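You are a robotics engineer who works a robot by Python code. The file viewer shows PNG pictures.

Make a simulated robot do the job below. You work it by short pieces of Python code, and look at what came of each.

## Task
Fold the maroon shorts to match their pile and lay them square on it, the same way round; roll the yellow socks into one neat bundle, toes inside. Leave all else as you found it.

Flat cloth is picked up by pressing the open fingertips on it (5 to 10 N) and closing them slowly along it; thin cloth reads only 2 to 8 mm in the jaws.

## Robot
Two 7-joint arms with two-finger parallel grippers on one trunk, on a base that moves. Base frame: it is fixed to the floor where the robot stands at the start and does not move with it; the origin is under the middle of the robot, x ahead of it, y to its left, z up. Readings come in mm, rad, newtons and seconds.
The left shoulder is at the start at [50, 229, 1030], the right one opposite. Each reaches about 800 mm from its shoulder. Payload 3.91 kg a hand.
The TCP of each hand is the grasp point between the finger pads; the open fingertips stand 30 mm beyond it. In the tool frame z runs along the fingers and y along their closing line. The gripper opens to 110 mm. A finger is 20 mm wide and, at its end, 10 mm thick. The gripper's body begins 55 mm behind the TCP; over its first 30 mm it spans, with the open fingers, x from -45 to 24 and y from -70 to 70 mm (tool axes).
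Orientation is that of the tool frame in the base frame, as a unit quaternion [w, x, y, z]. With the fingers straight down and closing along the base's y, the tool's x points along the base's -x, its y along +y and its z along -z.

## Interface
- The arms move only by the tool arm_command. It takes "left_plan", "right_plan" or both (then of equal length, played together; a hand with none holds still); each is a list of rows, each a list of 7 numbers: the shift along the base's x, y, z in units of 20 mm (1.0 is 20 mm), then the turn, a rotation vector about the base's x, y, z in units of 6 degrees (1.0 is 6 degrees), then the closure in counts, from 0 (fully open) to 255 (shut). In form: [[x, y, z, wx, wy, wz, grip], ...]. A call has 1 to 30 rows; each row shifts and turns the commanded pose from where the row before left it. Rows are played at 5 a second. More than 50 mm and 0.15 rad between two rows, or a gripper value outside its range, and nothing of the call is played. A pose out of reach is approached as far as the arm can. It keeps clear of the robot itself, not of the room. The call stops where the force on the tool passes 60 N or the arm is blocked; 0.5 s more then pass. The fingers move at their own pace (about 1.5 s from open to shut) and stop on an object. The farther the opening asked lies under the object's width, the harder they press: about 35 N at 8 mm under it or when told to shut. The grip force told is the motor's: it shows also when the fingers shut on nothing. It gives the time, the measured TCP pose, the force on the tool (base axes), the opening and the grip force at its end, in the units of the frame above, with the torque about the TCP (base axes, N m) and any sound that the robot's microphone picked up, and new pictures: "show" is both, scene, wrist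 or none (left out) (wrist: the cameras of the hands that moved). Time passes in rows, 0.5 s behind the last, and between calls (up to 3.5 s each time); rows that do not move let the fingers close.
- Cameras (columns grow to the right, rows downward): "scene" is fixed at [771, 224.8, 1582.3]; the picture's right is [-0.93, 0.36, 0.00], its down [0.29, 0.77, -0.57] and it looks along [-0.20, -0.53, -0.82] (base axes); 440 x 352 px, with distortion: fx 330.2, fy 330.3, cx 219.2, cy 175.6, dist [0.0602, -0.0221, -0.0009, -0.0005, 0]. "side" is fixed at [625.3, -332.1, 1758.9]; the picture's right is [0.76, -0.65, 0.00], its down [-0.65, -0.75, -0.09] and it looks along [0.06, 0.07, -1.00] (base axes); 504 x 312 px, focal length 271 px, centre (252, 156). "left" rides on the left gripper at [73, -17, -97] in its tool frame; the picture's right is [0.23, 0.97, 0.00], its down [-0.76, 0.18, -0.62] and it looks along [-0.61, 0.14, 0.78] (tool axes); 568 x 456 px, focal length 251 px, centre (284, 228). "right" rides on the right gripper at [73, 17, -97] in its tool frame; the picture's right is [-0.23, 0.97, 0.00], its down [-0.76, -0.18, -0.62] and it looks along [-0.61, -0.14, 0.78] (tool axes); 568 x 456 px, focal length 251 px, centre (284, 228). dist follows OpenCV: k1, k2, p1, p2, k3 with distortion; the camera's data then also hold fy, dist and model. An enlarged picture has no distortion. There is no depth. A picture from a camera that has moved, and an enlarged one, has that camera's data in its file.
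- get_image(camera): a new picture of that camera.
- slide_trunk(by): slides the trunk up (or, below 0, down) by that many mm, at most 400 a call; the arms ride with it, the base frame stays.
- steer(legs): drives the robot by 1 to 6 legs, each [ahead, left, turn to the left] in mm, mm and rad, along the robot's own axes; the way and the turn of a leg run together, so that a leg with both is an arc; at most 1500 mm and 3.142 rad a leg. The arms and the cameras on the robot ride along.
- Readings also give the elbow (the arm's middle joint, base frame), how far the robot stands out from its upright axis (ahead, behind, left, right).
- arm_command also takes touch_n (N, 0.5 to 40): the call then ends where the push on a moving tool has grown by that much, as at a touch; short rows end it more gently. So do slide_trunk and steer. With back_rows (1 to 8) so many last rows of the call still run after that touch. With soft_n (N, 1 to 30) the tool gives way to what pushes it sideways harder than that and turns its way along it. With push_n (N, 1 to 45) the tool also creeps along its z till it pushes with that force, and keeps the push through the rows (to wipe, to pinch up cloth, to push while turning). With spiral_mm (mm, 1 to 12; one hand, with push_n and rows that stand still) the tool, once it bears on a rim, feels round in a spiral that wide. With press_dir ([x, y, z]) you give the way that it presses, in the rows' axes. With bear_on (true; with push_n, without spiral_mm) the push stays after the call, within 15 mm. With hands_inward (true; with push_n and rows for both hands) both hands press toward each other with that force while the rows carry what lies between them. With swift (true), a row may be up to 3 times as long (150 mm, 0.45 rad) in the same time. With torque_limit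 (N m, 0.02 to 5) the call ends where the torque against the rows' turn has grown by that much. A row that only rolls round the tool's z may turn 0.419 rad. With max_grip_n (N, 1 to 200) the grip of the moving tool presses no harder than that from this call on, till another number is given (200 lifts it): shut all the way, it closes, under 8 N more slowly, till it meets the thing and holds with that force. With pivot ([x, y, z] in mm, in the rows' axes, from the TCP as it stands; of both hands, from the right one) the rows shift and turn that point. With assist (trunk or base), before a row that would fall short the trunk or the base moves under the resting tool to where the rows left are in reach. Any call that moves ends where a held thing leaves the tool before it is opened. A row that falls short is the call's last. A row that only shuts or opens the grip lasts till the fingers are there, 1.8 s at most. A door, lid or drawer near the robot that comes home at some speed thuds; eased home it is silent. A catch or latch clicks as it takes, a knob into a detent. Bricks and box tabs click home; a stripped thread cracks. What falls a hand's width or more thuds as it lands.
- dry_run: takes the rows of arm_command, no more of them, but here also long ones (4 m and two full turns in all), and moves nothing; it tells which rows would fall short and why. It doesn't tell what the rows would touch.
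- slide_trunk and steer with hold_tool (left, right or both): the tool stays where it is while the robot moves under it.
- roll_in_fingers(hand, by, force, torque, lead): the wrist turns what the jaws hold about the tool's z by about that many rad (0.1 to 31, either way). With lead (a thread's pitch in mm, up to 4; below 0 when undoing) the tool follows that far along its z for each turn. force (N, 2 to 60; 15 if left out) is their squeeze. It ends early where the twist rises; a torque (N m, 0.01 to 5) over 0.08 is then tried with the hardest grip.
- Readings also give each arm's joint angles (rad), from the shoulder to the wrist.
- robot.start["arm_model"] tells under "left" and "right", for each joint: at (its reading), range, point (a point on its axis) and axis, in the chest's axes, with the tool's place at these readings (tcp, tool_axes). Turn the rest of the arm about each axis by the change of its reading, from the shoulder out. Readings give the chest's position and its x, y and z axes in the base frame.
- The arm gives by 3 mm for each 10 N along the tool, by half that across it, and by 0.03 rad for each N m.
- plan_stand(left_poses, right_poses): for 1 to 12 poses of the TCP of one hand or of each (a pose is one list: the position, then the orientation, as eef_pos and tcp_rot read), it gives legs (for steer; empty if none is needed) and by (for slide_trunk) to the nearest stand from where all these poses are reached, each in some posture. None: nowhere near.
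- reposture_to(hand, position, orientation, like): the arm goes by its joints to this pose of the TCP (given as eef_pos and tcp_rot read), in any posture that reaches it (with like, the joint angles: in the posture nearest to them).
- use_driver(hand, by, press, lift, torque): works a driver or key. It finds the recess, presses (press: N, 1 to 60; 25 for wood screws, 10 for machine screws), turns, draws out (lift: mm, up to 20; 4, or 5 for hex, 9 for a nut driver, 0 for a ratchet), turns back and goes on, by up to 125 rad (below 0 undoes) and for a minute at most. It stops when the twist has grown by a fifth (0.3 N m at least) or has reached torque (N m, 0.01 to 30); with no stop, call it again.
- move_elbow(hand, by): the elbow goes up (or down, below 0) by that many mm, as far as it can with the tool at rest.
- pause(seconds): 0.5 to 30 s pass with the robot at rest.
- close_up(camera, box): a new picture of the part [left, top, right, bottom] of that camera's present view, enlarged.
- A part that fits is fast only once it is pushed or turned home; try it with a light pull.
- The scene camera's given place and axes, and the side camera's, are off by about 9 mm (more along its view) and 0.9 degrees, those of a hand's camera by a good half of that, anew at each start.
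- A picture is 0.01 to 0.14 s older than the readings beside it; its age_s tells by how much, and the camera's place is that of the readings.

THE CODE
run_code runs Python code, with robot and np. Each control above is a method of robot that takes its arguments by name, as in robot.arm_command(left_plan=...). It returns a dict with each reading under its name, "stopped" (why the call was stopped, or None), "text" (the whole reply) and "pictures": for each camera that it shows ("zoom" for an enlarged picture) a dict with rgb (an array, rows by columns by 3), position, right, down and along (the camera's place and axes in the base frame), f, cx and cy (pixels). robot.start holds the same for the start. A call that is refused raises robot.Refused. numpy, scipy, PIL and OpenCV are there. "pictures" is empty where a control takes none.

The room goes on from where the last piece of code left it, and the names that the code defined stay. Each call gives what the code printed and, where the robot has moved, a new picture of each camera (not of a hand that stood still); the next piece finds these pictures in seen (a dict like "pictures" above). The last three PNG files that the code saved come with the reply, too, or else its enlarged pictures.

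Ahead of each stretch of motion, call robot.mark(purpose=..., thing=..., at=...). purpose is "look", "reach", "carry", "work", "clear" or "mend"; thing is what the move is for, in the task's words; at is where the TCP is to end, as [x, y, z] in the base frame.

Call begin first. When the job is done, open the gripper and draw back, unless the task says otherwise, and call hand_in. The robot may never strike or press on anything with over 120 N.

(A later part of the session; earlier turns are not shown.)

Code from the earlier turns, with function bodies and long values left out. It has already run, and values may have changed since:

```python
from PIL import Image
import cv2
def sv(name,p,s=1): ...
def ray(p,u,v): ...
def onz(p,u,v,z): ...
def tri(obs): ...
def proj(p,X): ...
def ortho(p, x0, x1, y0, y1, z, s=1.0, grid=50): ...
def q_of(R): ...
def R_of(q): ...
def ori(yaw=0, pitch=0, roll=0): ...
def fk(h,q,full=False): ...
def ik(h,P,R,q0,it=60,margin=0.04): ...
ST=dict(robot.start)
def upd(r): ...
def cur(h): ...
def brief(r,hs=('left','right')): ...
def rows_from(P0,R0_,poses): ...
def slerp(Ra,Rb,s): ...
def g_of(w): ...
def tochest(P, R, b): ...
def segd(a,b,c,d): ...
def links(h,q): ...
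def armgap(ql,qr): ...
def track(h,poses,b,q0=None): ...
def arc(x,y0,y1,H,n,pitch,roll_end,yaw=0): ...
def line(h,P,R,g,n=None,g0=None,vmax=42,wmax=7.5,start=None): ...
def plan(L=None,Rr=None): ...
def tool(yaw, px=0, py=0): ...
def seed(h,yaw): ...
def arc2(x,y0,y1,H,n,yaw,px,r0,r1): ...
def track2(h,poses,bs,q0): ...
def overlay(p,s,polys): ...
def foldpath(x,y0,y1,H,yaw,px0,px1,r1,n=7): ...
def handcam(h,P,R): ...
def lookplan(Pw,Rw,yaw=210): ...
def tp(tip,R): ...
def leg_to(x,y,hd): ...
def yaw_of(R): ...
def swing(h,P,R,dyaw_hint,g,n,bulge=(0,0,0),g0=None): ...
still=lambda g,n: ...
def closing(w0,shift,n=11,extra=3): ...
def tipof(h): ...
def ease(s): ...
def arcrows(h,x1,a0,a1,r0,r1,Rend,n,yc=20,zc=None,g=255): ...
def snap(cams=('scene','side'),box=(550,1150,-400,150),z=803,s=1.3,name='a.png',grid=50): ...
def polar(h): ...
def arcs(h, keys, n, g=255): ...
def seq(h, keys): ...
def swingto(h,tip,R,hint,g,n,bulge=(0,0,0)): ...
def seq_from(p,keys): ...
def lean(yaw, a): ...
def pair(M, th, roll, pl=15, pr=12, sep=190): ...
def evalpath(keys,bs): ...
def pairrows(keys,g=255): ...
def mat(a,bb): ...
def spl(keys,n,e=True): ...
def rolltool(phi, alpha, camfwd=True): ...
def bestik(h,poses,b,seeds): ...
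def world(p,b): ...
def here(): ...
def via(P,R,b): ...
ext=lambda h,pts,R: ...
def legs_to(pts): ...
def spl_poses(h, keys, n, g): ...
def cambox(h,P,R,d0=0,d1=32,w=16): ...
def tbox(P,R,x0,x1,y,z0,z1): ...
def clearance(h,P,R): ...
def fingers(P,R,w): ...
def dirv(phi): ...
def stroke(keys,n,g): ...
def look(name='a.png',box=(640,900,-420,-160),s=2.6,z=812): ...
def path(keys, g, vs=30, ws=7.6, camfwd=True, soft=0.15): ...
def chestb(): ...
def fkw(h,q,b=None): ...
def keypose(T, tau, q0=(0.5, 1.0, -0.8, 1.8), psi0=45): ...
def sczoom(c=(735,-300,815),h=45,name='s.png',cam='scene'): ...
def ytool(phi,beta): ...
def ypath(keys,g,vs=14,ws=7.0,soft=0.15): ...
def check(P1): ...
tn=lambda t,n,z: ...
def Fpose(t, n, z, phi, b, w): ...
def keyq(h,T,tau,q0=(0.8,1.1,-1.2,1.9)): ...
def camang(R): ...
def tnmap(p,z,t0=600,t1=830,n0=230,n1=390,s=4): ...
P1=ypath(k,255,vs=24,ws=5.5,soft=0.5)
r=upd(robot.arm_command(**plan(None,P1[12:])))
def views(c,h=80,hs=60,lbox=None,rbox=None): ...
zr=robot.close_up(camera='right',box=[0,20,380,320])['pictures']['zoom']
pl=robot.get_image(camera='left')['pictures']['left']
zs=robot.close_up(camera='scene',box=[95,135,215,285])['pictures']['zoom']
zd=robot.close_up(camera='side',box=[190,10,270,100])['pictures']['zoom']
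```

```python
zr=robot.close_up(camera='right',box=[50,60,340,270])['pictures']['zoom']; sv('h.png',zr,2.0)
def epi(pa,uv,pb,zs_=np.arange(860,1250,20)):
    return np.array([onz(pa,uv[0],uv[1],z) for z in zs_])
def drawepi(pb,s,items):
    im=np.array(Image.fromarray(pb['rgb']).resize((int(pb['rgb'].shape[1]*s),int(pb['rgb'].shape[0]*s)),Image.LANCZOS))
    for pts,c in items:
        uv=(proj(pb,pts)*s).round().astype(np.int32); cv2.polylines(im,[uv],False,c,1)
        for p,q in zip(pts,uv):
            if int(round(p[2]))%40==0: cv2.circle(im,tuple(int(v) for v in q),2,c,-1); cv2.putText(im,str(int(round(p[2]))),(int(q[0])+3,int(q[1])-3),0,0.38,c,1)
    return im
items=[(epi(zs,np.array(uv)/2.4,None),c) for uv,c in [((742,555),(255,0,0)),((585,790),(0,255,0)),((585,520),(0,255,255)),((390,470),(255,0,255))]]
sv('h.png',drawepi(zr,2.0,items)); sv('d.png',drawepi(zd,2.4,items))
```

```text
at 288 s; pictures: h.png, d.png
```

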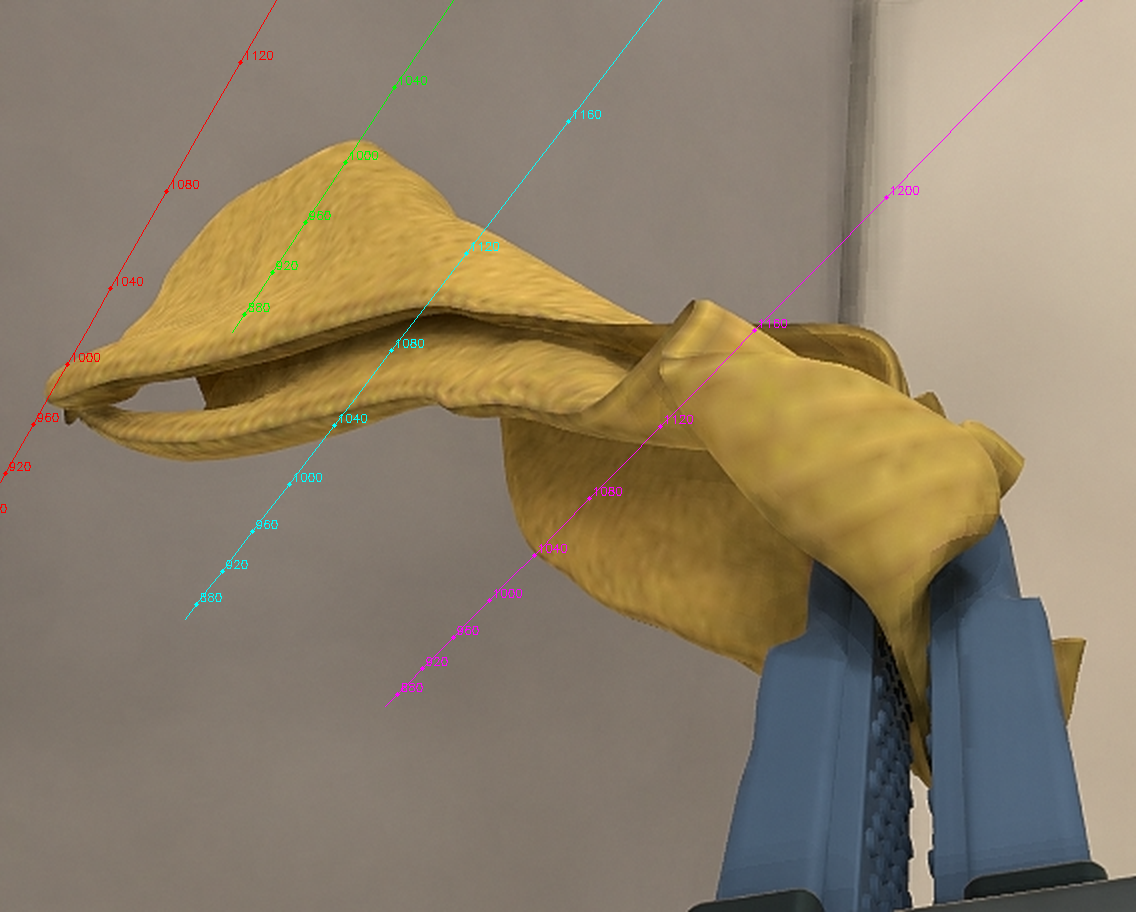

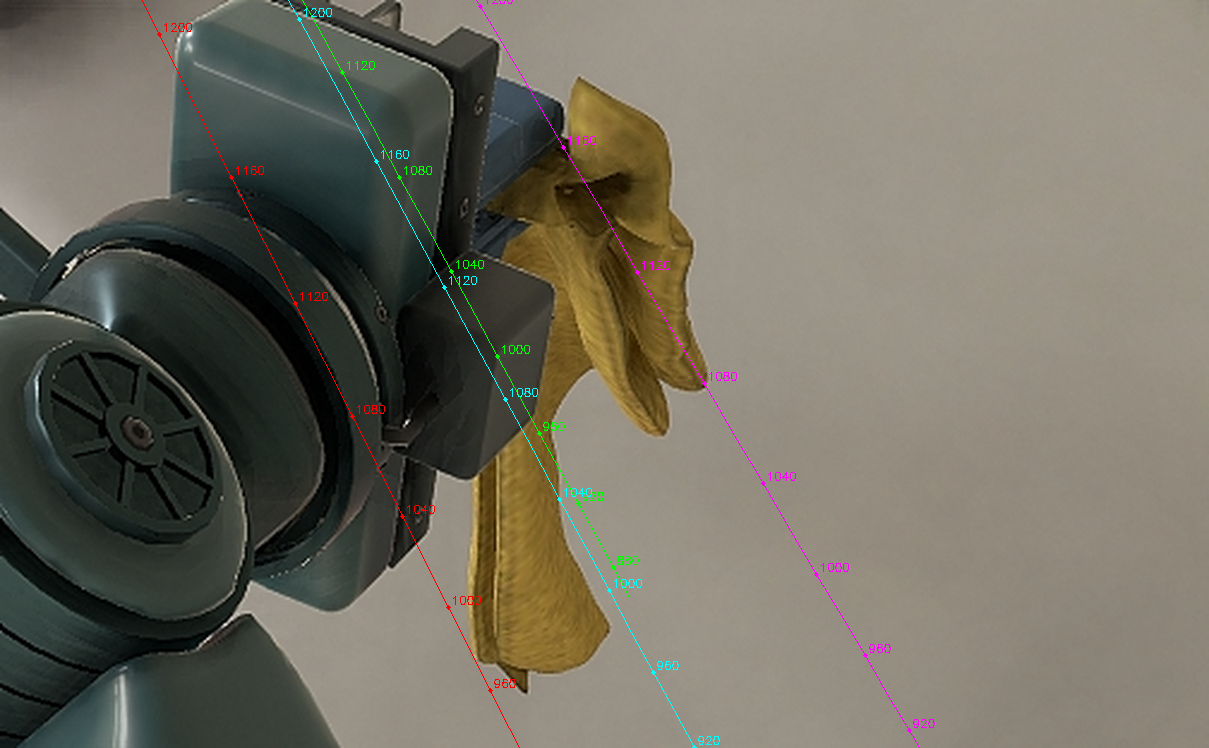

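```python
def T3(*obs): 
    X,e=tri([(p,u/s,v/s) for p,s,u,v in obs]); return X.round(),e
print('tip',T3((zs,2.4,742,555),(zr,2.0,47,392)), T3((zs,2.4,742,555),(zr,2.0,47,392),(zd,2.4,480,660)))
print('bulge',T3((zs,2.4,585,790),(zr,2.0,358,140)))
print('inner A',T3((zs,2.4,585,520),(zr,2.0,425,308)))
print('heel A',onz(zs,390/2.4,470/2.4,1080).round())
print('heel B',T3((zd,2.4,660,432),(zr,2.0,520,530)))
print('small tip',T3((zd,2.4,525,692),(zr,2.0,68,422)))
items=[(epi(zd,np.array(uv)/2.4,None),c) for uv,c in [((608,630),(255,0,0)),((525,692),(0,255,0)),((485,660),(0,255,255)),((555,420),(255,0,255))]]
sv('h.png',drawepi(zr,2.0,items)); sv('s.png',drawepi(zs,2.4,items))
```

```text
tip (array([720., -49., 981.]), [0.4, 0.4]) (array([721., -51., 974.]), [1.4, 2.2, 1.5])
bulge (array([ 793.,   22., 1012.]), [0.1, 0.1])
inner A (array([ 769.,  -22., 1099.]), [0.1, 0.1])
heel A [ 819.  -68. 1080.]
heel B (array([ 796.,  -74., 1086.]), [1.1, 1.1])
small tip (array([730., -60., 937.]), [0.3, 0.3])
at 288 s; pictures: h.png, s.png
```

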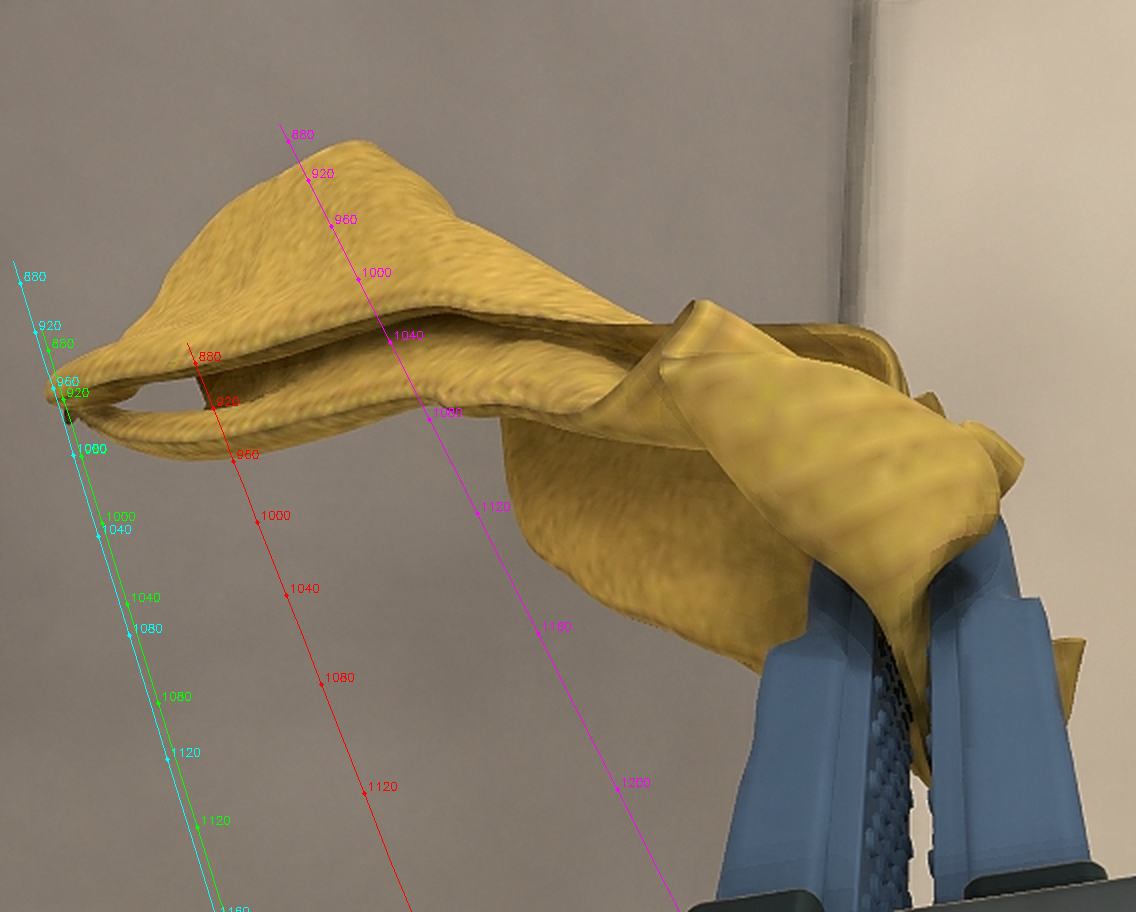

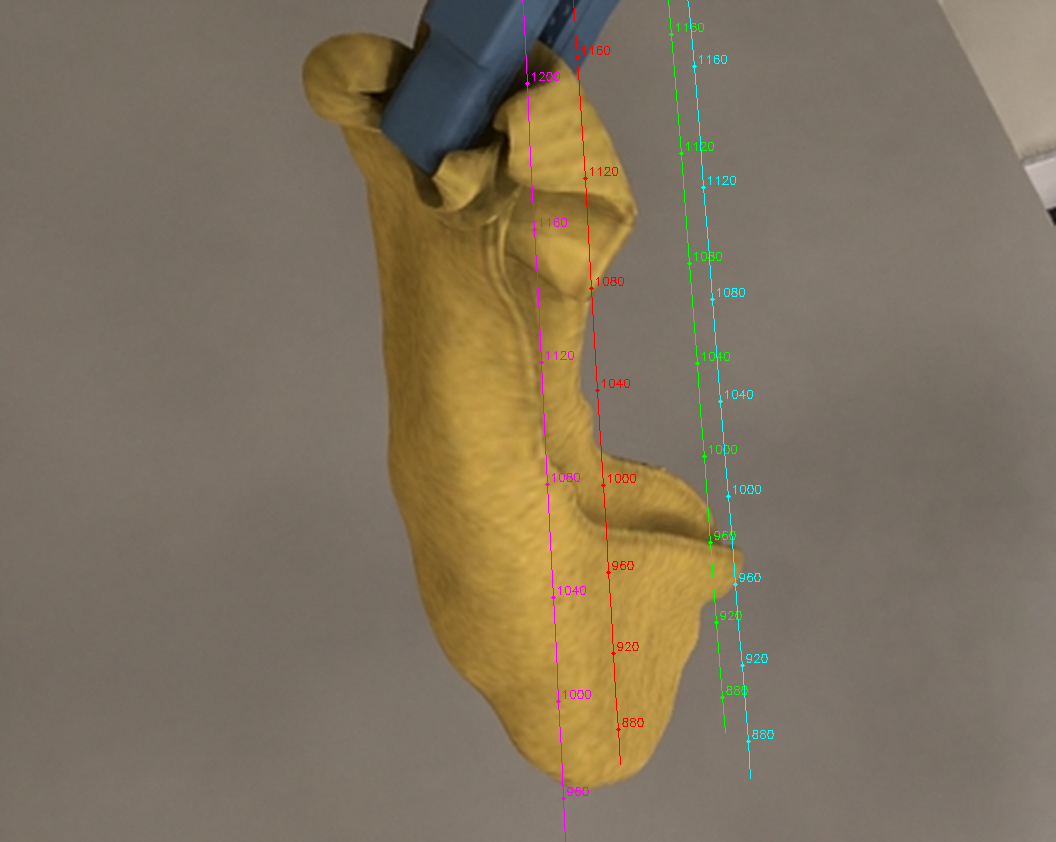

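```python
t0=tipof('right')
k=[[*t0,26,50],[775,-55,1241,-44,48]]
P1=ypath(k,255,vs=24,ws=5.5,soft=0.9); print(len(P1)); check(P1)
qs,es=track2('right',[p[:2] for p in P1],[chestb()]*len(P1),np.array(ST['right_joint angles']))
print([round(armgap(np.array(ST['left_joint angles']),q)) for q in qs])
qk,_=keyq('left',(765,-25,945),28); print(qk, armgap(np.r_[qk,0,0,0],qs[-1]))
```

```text
14
clear [442, 443, 443, 443, 443, 444, 444, 444, 445, 445, 445, 446, 446, 446]
every row is in reach
[ 2.32 -0.17 -1.73  1.07 -1.61  1.97  0.21] 0.12 elbow y -407
[199, 194, 187, 180, 171, 164, 159, 156, 155, 145, 137, 131, 128, 126]
[ 1.86  0.79 -2.23  1.98] 161.18636569745752
at 288 s; pictures: scene, side
```

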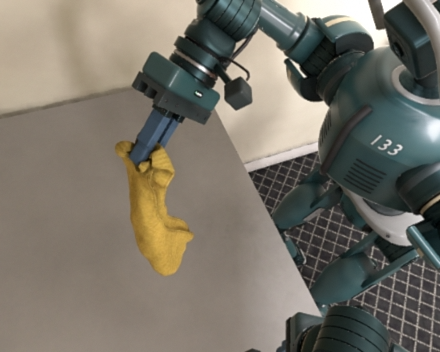

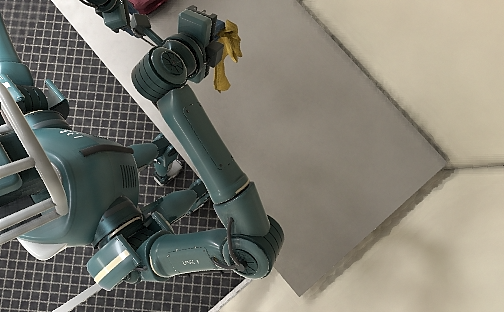

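```python
k=[[*t0,26,50],[775,-57,1228,-42,52]]
P1=ypath(k,255,vs=24,ws=5.5,soft=0.9); check(P1)
robot.mark(purpose='carry',thing='yellow socks',at=[float(v) for v in P1[-1][0]])
r=upd(robot.arm_command(**plan(None,P1))); brief(r,('right',))
```

```text
clear [442, 441, 440, 439, 437, 435, 433, 431, 429, 428, 426, 426, 425]
every row is in reach
[ 2.31 -0.15 -1.74  1.19 -1.66  1.95  0.26] 0.14 elbow y -407
t 290.9 stopped: None base [270.0, -62.3, 0.003] chest [272.5, -60.1, 1133.5]
right p [759.7, -41.4, 1246.9] tip [ 777.3  -57.1 1228.4] z [ 0.59 -0.52 -0.62] y [ 0.46 -0.41  0.79] F [-0.3, -0.2, -0.3] w 5.4 gf 28.4 q [2.429, -0.173, -1.906, 1.19, -1.48, 1.82, 0.251]
right joints allow a turn about the tool's z of: [2.793, -3.142] | stops so far: 1
at 291 s; pictures: scene, right, side
```

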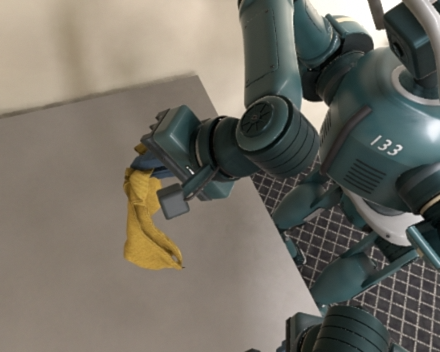

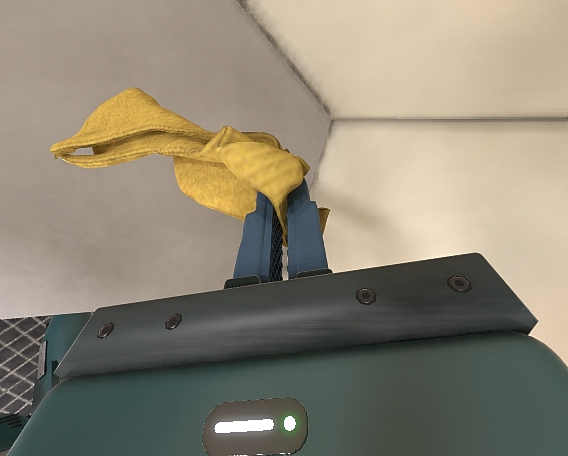

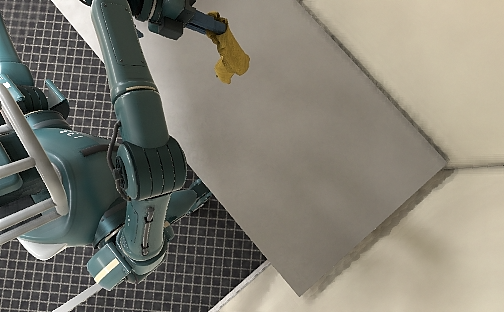

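```python
zs=robot.close_up(camera='scene',box=[85,150,215,310])['pictures']['zoom']; sv('s.png',zs,2.2)
zd=robot.close_up(camera='side',box=[170,10,270,110])['pictures']['zoom']; sv('d.png',zd,2.0)
zr=robot.close_up(camera='right',box=[40,50,340,280])['pictures']['zoom']; sv('h.png',zr,2.0)
```

```text
at 291 s; pictures: s.png, d.png, h.png
```

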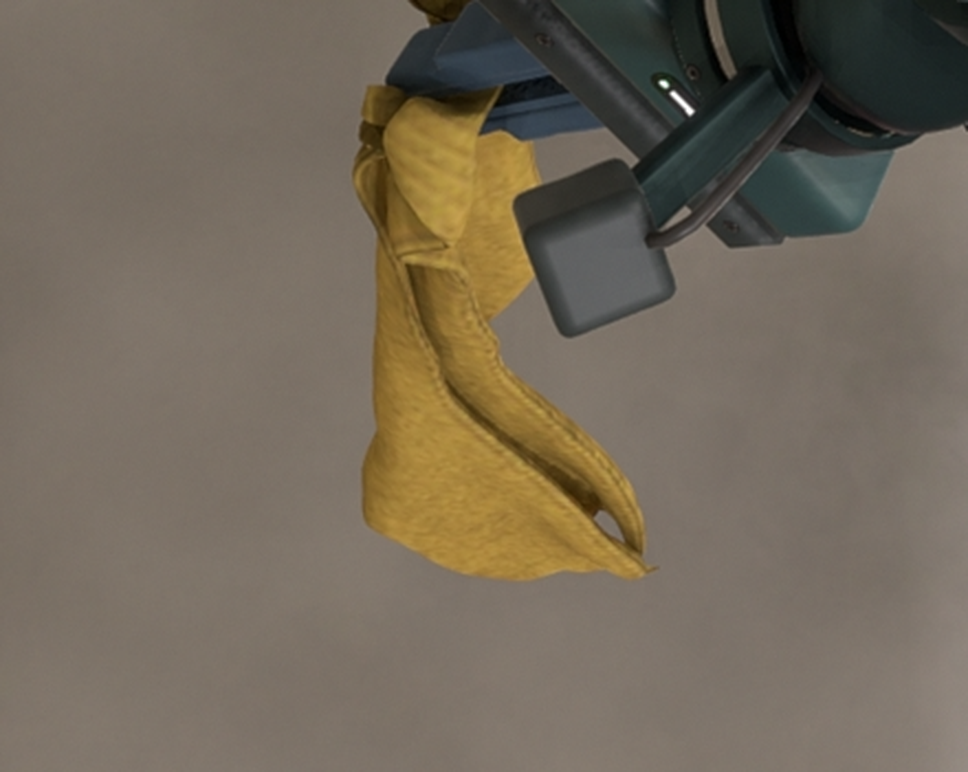

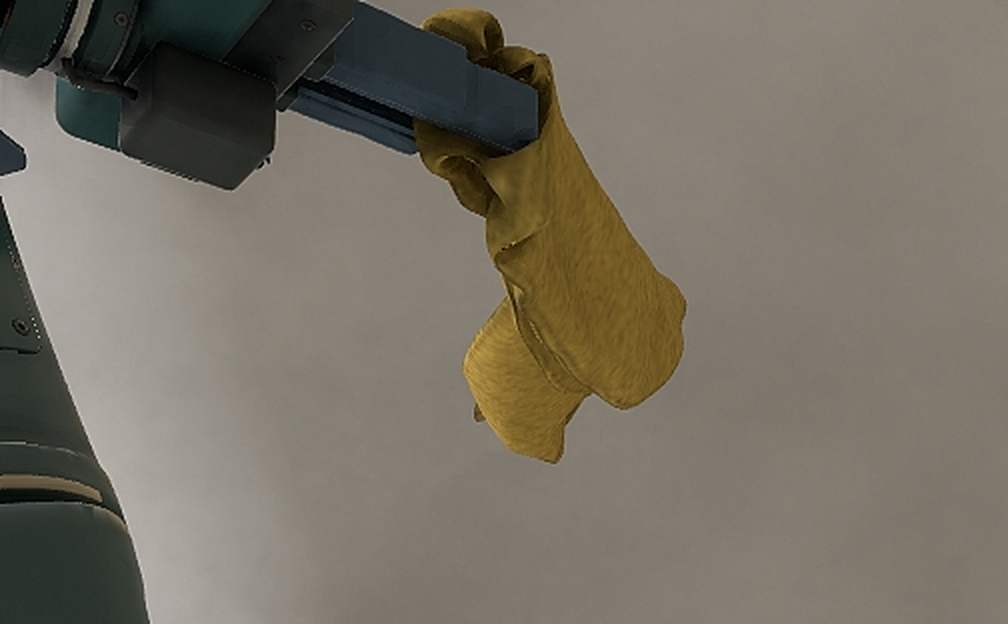

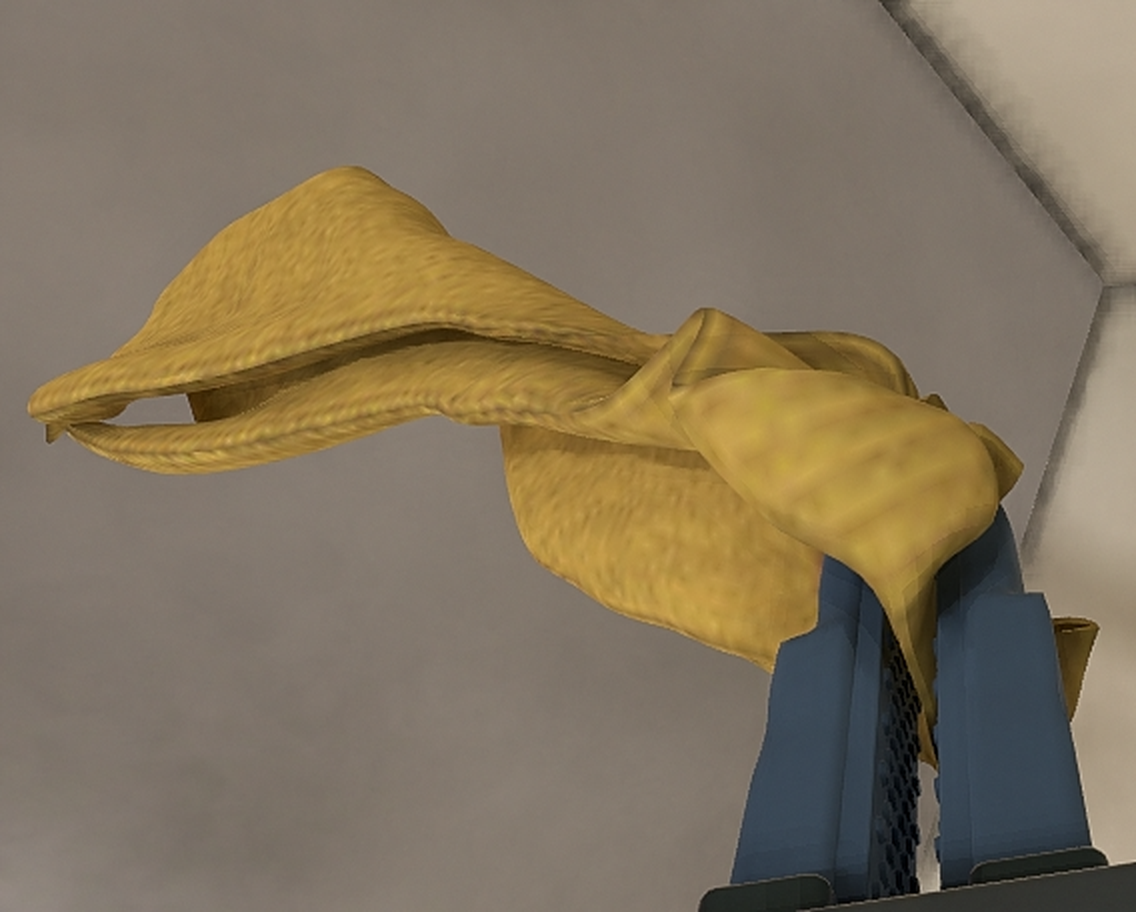

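```python
zs=robot.close_up(camera='scene',box=[105,205,205,285])['pictures']['zoom']
zd=robot.close_up(camera='side',box=[200,40,264,92])['pictures']['zoom']
zr=robot.close_up(camera='right',box=[40,70,220,210])['pictures']['zoom']
sv('s.png',zs,2.2); sv('d.png',zd,2.0); sv('h.png',zr,1.8)
```

```text
at 291 s; pictures: s.png, d.png, h.png
```

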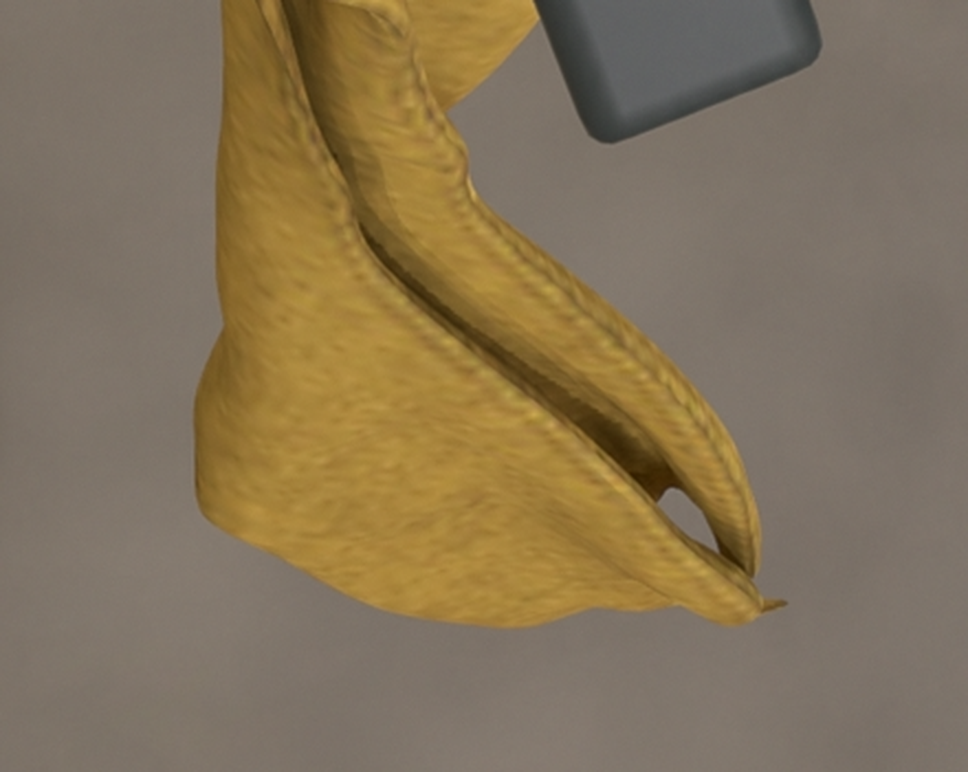

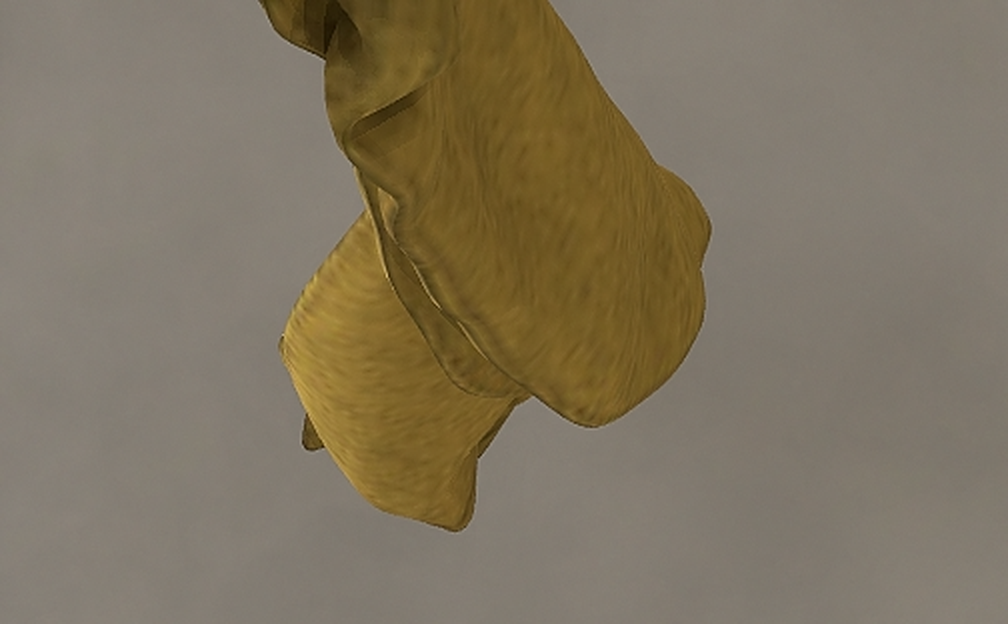

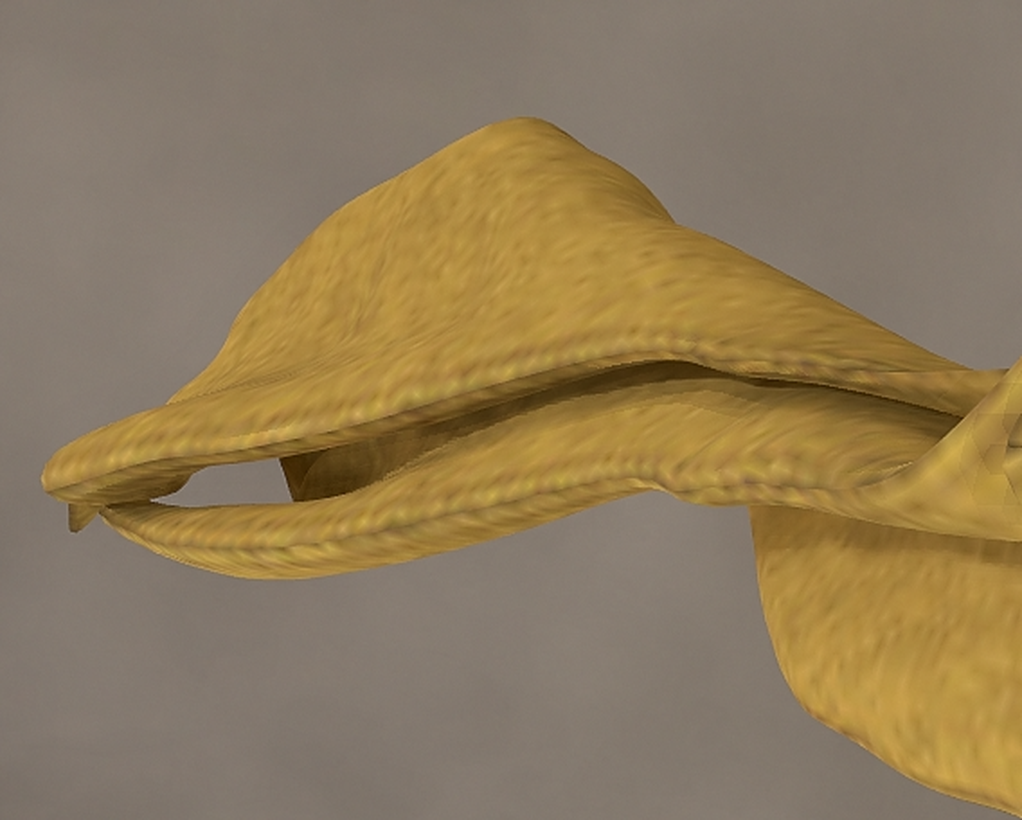

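```python
print('inner shoulder',T3((zs,2.2,755,615),(zr,1.8,42,482),(zd,2.0,280,348)))
print('small tip',T3((zs,2.2,787,603),(zr,1.8,75,532),(zd,2.0,308,448)))
print('bulge',T3((zs,2.2,200,510),(zr,1.8,525,118),(zd,2.0,710,235)))
print('inner bend A',T3((zs,2.2,365,245),(zr,1.8,660,350)))
print('inner bend B',T3((zs,2.2,468,185),(zr,1.8,655,480)))
zz=np.arange(880,1100,20)
items=[(epi(zd,np.array(uv)/2.0,None,zz),c) for uv,c in [((458,530),(255,0,0)),((375,508),(0,255,0)),((478,452),(0,255,255)),((288,330),(255,0,255))]]
sv('h.png',drawepi(zr,1.8,items)); sv('s.png',drawepi(zs,2.2,items))
```

```text
inner shoulder (array([759.,   3., 963.]), [0.8, 1.3, 0.7])
small tip (array([752.,  -9., 931.]), [0.8, 1.7, 1.5])
bulge (array([857., -49., 975.]), [2.0, 2.0, 1.4])
inner bend A (array([ 805.,  -39., 1082.]), [0.8, 0.8])
inner bend B (array([ 786.,  -44., 1083.]), [1.0, 1.0])
at 291 s; pictures: h.png, s.png
```

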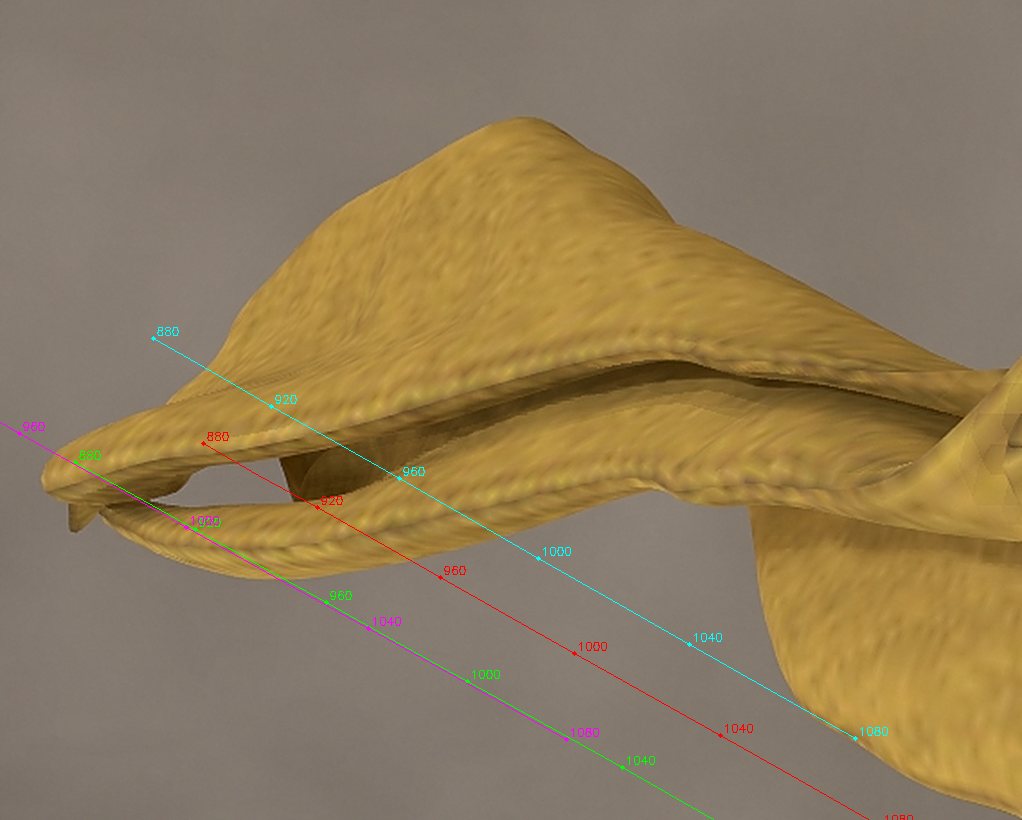

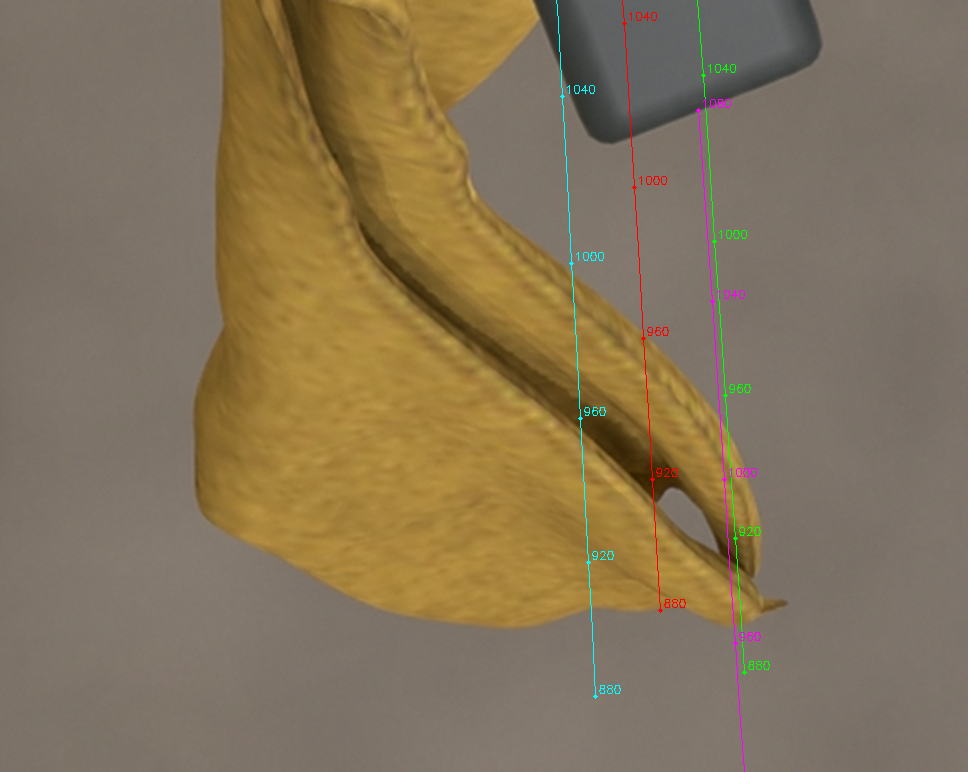

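```python
print('low corner',onz(zd,458/2,530/2,915).round(),'B tip',onz(zd,375/2,508/2,915).round(),'outer',onz(zd,478/2,452/2,925).round(),'B shoulder',onz(zd,288/2,330/2,985).round())
for T in [(790,-45,925),(785,-40,930)]:
  for tau in (25,32,40):
    q,c=keyq('left',T,tau,q0=(1.8,0.8,-2.2,2.0)); P,R,E=fkw('left',np.r_[q,0,0,0])
    print(T,tau,q.round(2),round(c,5),'psi',round(np.degrees(np.arctan2(R[1,2],R[0,2]))),E.round(),'cam0',round(camang(R)),'gap',round(armgap(np.r_[q,0,0,0],np.array(ST['right_joint angles']))))
```

```text
low corner [771. -46. 915.] B tip [759. -27. 915.] outer [787. -37. 925.] B shoulder [761.  -4. 985.]
(790, -45, 925) 25 [ 1.66  0.74 -2.07  1.86] 0.0 psi -63 [ 561.  367. 1146.] cam0 -93 gap 163
(790, -45, 925) 32 [ 1.87  0.63 -2.27  1.86] 0.0 psi -63 [ 572.  341. 1199.] cam0 -84 gap 141
(790, -45, 925) 40 [ 2.07  0.47 -2.45  1.86] 0.0 psi -61 [ 578.  298. 1254.] cam0 -71 gap 103
(785, -40, 930) 25 [ 1.69  0.77 -2.08  1.88] 0.0 psi -63 [ 556.  372. 1151.] cam0 -93 gap 160
(785, -40, 930) 32 [ 1.9   0.65 -2.29  1.88] 0.0 psi -63 [ 568.  346. 1204.] cam0 -83 gap 138
(785, -40, 930) 40 [ 2.09  0.48 -2.47  1.88] 0.0 psi -61 [ 573.  303. 1259.] cam0 -71 gap 104
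at 291 s; pictures: none, as the robot has not moved
```

```python
TK=np.array([779.5,-41,929.])
qT,_=keyq('left',TK,25,q0=(1.7,0.8,-2.1,1.9)); PT,RT,ET=fkw('left',np.r_[qT,0,0,0]); ax=RT[:,2]
Tpre=TK-ax*92
qP,c=keyq('left',Tpre,25,q0=qT); PP,RP,EP=fkw('left',np.r_[qP,0,0,0])
print(qT.round(3),qP.round(3),c,Tpre.round(),np.degrees(np.arctan2(ax[1],ax[0])),np.degrees(np.arctan2(RP[1,2],RP[0,2])),camang(RT),camang(RP))
def keyfull(q4,a,q5=None):
    # joints for camera angle a (degrees, unwrapped)
    c0=camang(fkw('left',np.r_[q4,0,0,0])[1]); S=np.radians(c0-a)
    q5=S*2.80/5.74 if q5 is None else q5
    return np.r_[q4,q5,0,S-q5]
qpre=keyfull(qP,180); qcl=keyfull(qT,180); print(qpre.round(2),qcl.round(2))
q0=np.array(ST['left_joint angles']); qr=np.array(ST['right_joint angles'])
for u in np.linspace(0,1,11):
    q=q0+(qpre-q0)*u; P,R,E=fkw('left',q); print(round(u,1),(P+30*R[:,2]).round(),'cam',(P+R@[73,-17,-97]).round(),'elbow',E.round(),'gap',round(armgap(q,qr)),'clear',round(clearance('left',P,R)))
```

```text
[ 1.68  0.77 -2.08  1.9 ] [ 1.97  1.03 -2.31  2.14] 2.3872251370114642e-26 [743.  34. 968.] -63.999905519970255 -59.149921780383636 -93.72939263588074 -91.93412475001094
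[ 1.97  1.03 -2.31  2.14 -2.32  0.   -2.43] [ 1.68  0.77 -2.08  1.9  -2.33  0.   -2.45]
0.0 [ 666.  230. 1010.] cam [ 715.  209. 1147.] elbow [ 435.  455. 1176.] gap 110 clear 281
0.1 [695. 214. 999.] cam [ 719.  179. 1140.] elbow [ 440.  453. 1177.] gap 116 clear 259
0.2 [721. 196. 991.] cam [ 715.  152. 1131.] elbow [ 446.  450. 1179.] gap 118 clear 237
0.3 [744. 178. 985.] cam [ 703.  131. 1119.] elbow [ 451.  448. 1180.] gap 111 clear 219
0.4 [762. 159. 981.] cam [ 688.  117. 1101.] elbow [ 456.  445. 1181.] gap 116 clear 205
0.5 [774. 139. 978.] cam [ 671.  111. 1079.] elbow [ 461.  442. 1182.] gap 130 clear 194
0.6 [781. 117. 976.] cam [ 656.  112. 1054.] elbow [ 466.  440. 1183.] gap 128 clear 180
0.7 [782.  95. 975.] cam [ 646.  119. 1026.] elbow [ 471.  437. 1184.] gap 127 clear 172
0.8 [776.  73. 973.] cam [642. 130. 999.] elbow [ 475.  434. 1186.] gap 136 clear 170
0.9 [763.  53. 971.] cam [645. 142. 975.] elbow [ 480.  431. 1187.] gap 154 clear 155
1.0 [743.  34. 968.] cam [654. 151. 955.] elbow [ 484.  428. 1188.] gap 163 clear 134
at 291 s; pictures: none, as the robot has not moved
```

```python
def goq(q,purpose='work'):
    P,R,E=fkw('left',q)
    robot.mark(purpose=purpose,thing='yellow socks',at=[float(v) for v in P])
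    r=upd(robot.reposture_to(hand='left',position=[float(v) for v in P],orientation=[float(v) for v in q_of(R)],like=[float(v) for v in q]))
    brief(r); print('wanted',np.round(q,2),(P+30*R[:,2]).round(1)); return r
r=goq(qpre,'reach')
pl=robot.get_image(camera='left')['pictures']['left']; sv('l.png',pl,1.8)
```

```text
t 295.2 stopped: None base [270.0, -62.3, 0.003] chest [272.4, -60.1, 1134.0]
left p [727.7, 56.2, 979.7] tip [741.7  32.9 967. ] z [ 0.47 -0.78 -0.42] y [0.86 0.51 0.  ] F [0.6, -0.2, -0.4] w 54.2 gf 0.0 q [1.962, 1.035, -2.3, 2.136, -2.381, 0.007, -2.37]
right p [759.6, -41.4, 1247.0] tip [ 777.2  -57.1 1228.5] z [ 0.59 -0.52 -0.62] y [ 0.46 -0.41  0.79] F [-0.5, 1.3, 0.5] w 5.4 gf 28.8 q [2.428, -0.171, -1.906, 1.194, -1.482, 1.819, 0.251]
stops so far: 1
wanted [ 1.97  1.03 -2.31  2.14 -2.32  0.   -2.43] [743.   34.  967.9]
at 295 s; pictures: scene, left, side, l.png
```

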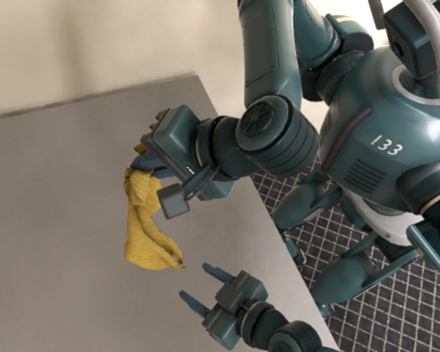

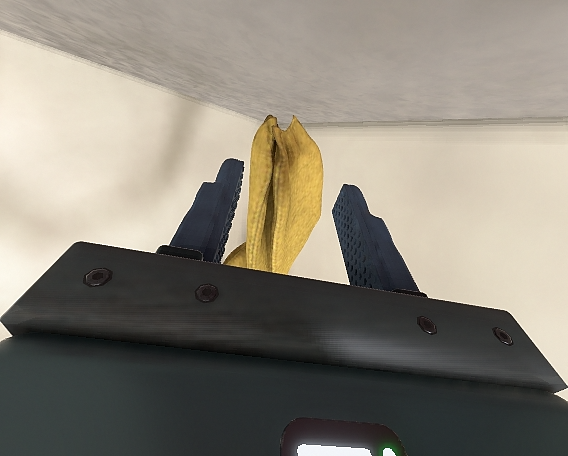

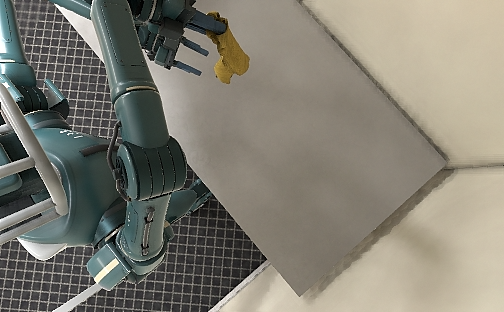

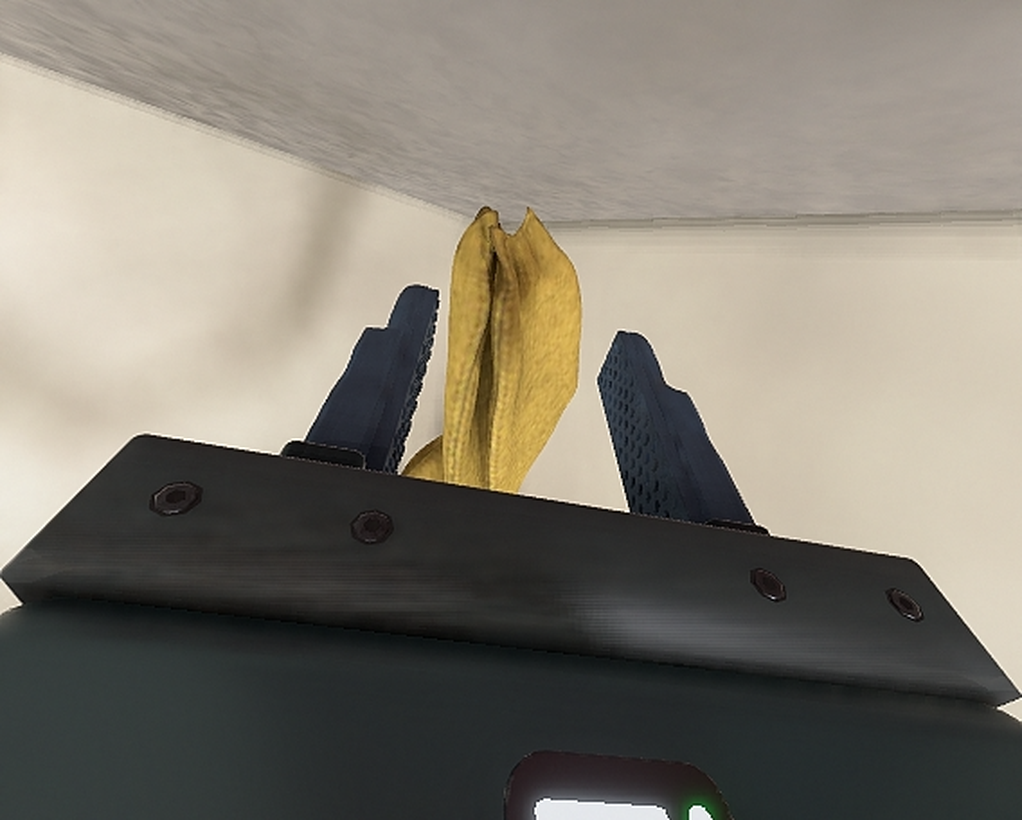

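```python
def fingerboxes(P,R,w):
    out=[]
    for sg in(-1,1):
        out.append(([P+R@np.array([a,sg*w/2,b]) for a,b in((-10,30),(10,30),(10,-50),(-10,-50),(-10,30))],(255,0,255)))
    return out
P,R,E=fkw('left',qcl)
zl=robot.close_up(camera='left',box=[180,80,400,280])['pictures']['zoom']
sv('l.png',overlay(zl,1.7,fingerboxes(P,R,54)+fingerboxes(P,R,4)))
zd=robot.close_up(camera='side',box=[180,35,264,97])['pictures']['zoom']; sv('d.png',overlay(zd,1.8,fingerboxes(P,R,4)))
z=cur('left')[1][:,2]
for tot in (300,450,600):
    n=int(np.ceil(tot/22)); rows=[[0,0,0,*(-z*tot/n/6),g_of(54)] for i in range(n)]
    print(tot,robot.dry_run(left_plan=[[float(v) for v in x] for x in rows])['text'])
```

```text
300 every row is in reach
450 left hand would fall short: row 19, 20, 21 (row 19: the arm would meet the robot's body; short by 0.0 mm and 0.209 rad; another posture of the arm reaches the last pose; with assist the robot looks for a place from which the rows are in reach)
600 left hand would fall short: row 19, 20, 21, 22, 23, 24, 25, 26, 27 (row 19: the arm would meet the robot's body; short by 0.0 mm and 0.209 rad; another posture of the arm reaches the last pose; with assist the robot looks for a place from which the rows are in reach)
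at 295 s; pictures: scene, side, l.png, d.png
```

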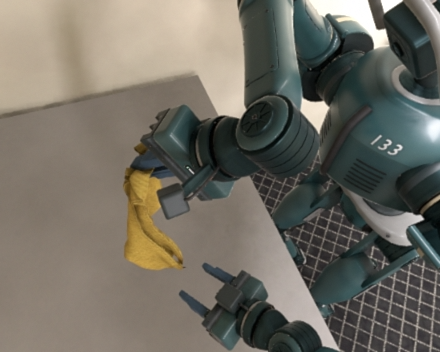

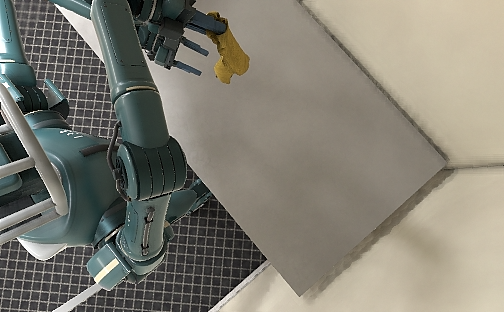

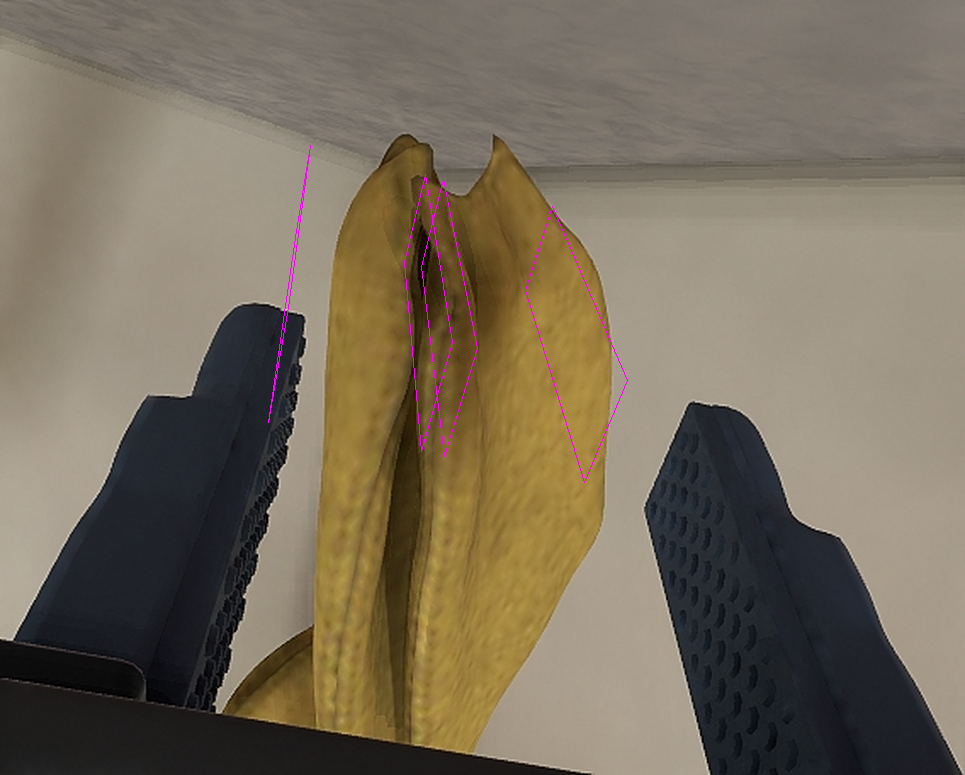

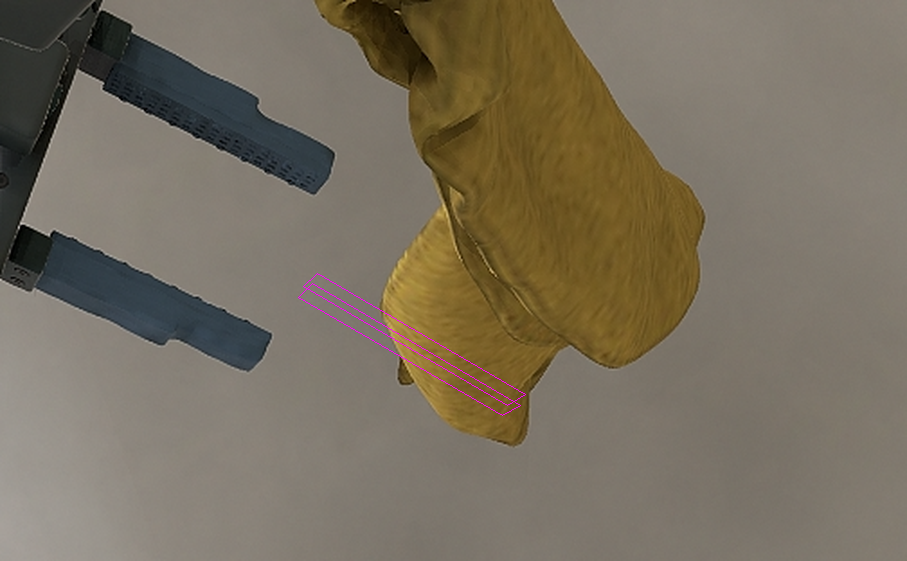

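```python
r=goq(qcl,'reach')
zl=robot.close_up(camera='left',box=[140,80,440,300])['pictures']['zoom']; sv('l0.png',zl,1.4)
robot.mark(purpose='work',thing='yellow socks',at=[float(v) for v in cur('left')[0]])
r=upd(robot.arm_command(left_plan=closing(54,(0,0),n=6,extra=1),max_grip_n=30)); brief(r,('left',))
zl=robot.close_up(camera='left',box=[140,80,440,300])['pictures']['zoom']; sv('l.png',zl,1.4)
zs=robot.close_up(camera='scene',box=[90,170,240,310])['pictures']['zoom']; sv('s.png',zs,2.0)
```

```text
t 296.4 stopped: None base [269.9, -62.3, 0.003] chest [272.2, -60.0, 1134.0]
left p [768.2, -16.9, 943.4] tip [780.2 -41.3 930.7] z [ 0.4  -0.81 -0.42] y [ 0.9   0.44 -0.  ] F [-0.1, 1.2, 0.5] w 54.2 gf 0.0 q [1.686, 0.771, -2.084, 1.899, -2.391, 0.005, -2.381]
right p [757.8, -41.7, 1244.9] tip [ 775.4  -57.4 1226.4] z [ 0.59 -0.52 -0.62] y [ 0.46 -0.41  0.79] F [-0.2, 0.7, -0.2] w 5.4 gf 28.9 q [2.428, -0.173, -1.904, 1.194, -1.482, 1.82, 0.251]
stops so far: 1
wanted [ 1.68  0.77 -2.08  1.9  -2.33  0.   -2.45] [779.4 -41.  929.5]
t 299.5 stopped: None base [270.0, -62.3, 0.003] chest [272.4, -60.2, 1134.0]
left p [768.4, -17.0, 943.4] tip [780.4 -41.4 930.7] z [ 0.4  -0.81 -0.42] y [ 0.9   0.44 -0.  ] F [-0.2, 0.4, 0.1] w 4.0 gf 35.1 q [1.684, 0.771, -2.082, 1.899, -2.391, 0.005, -2.381]
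left joints allow a turn about the tool's z of: [1.047, -6.283] | stops so far: 1
at 300 s; pictures: scene, left, side, l0.png, l.png, s.png
```

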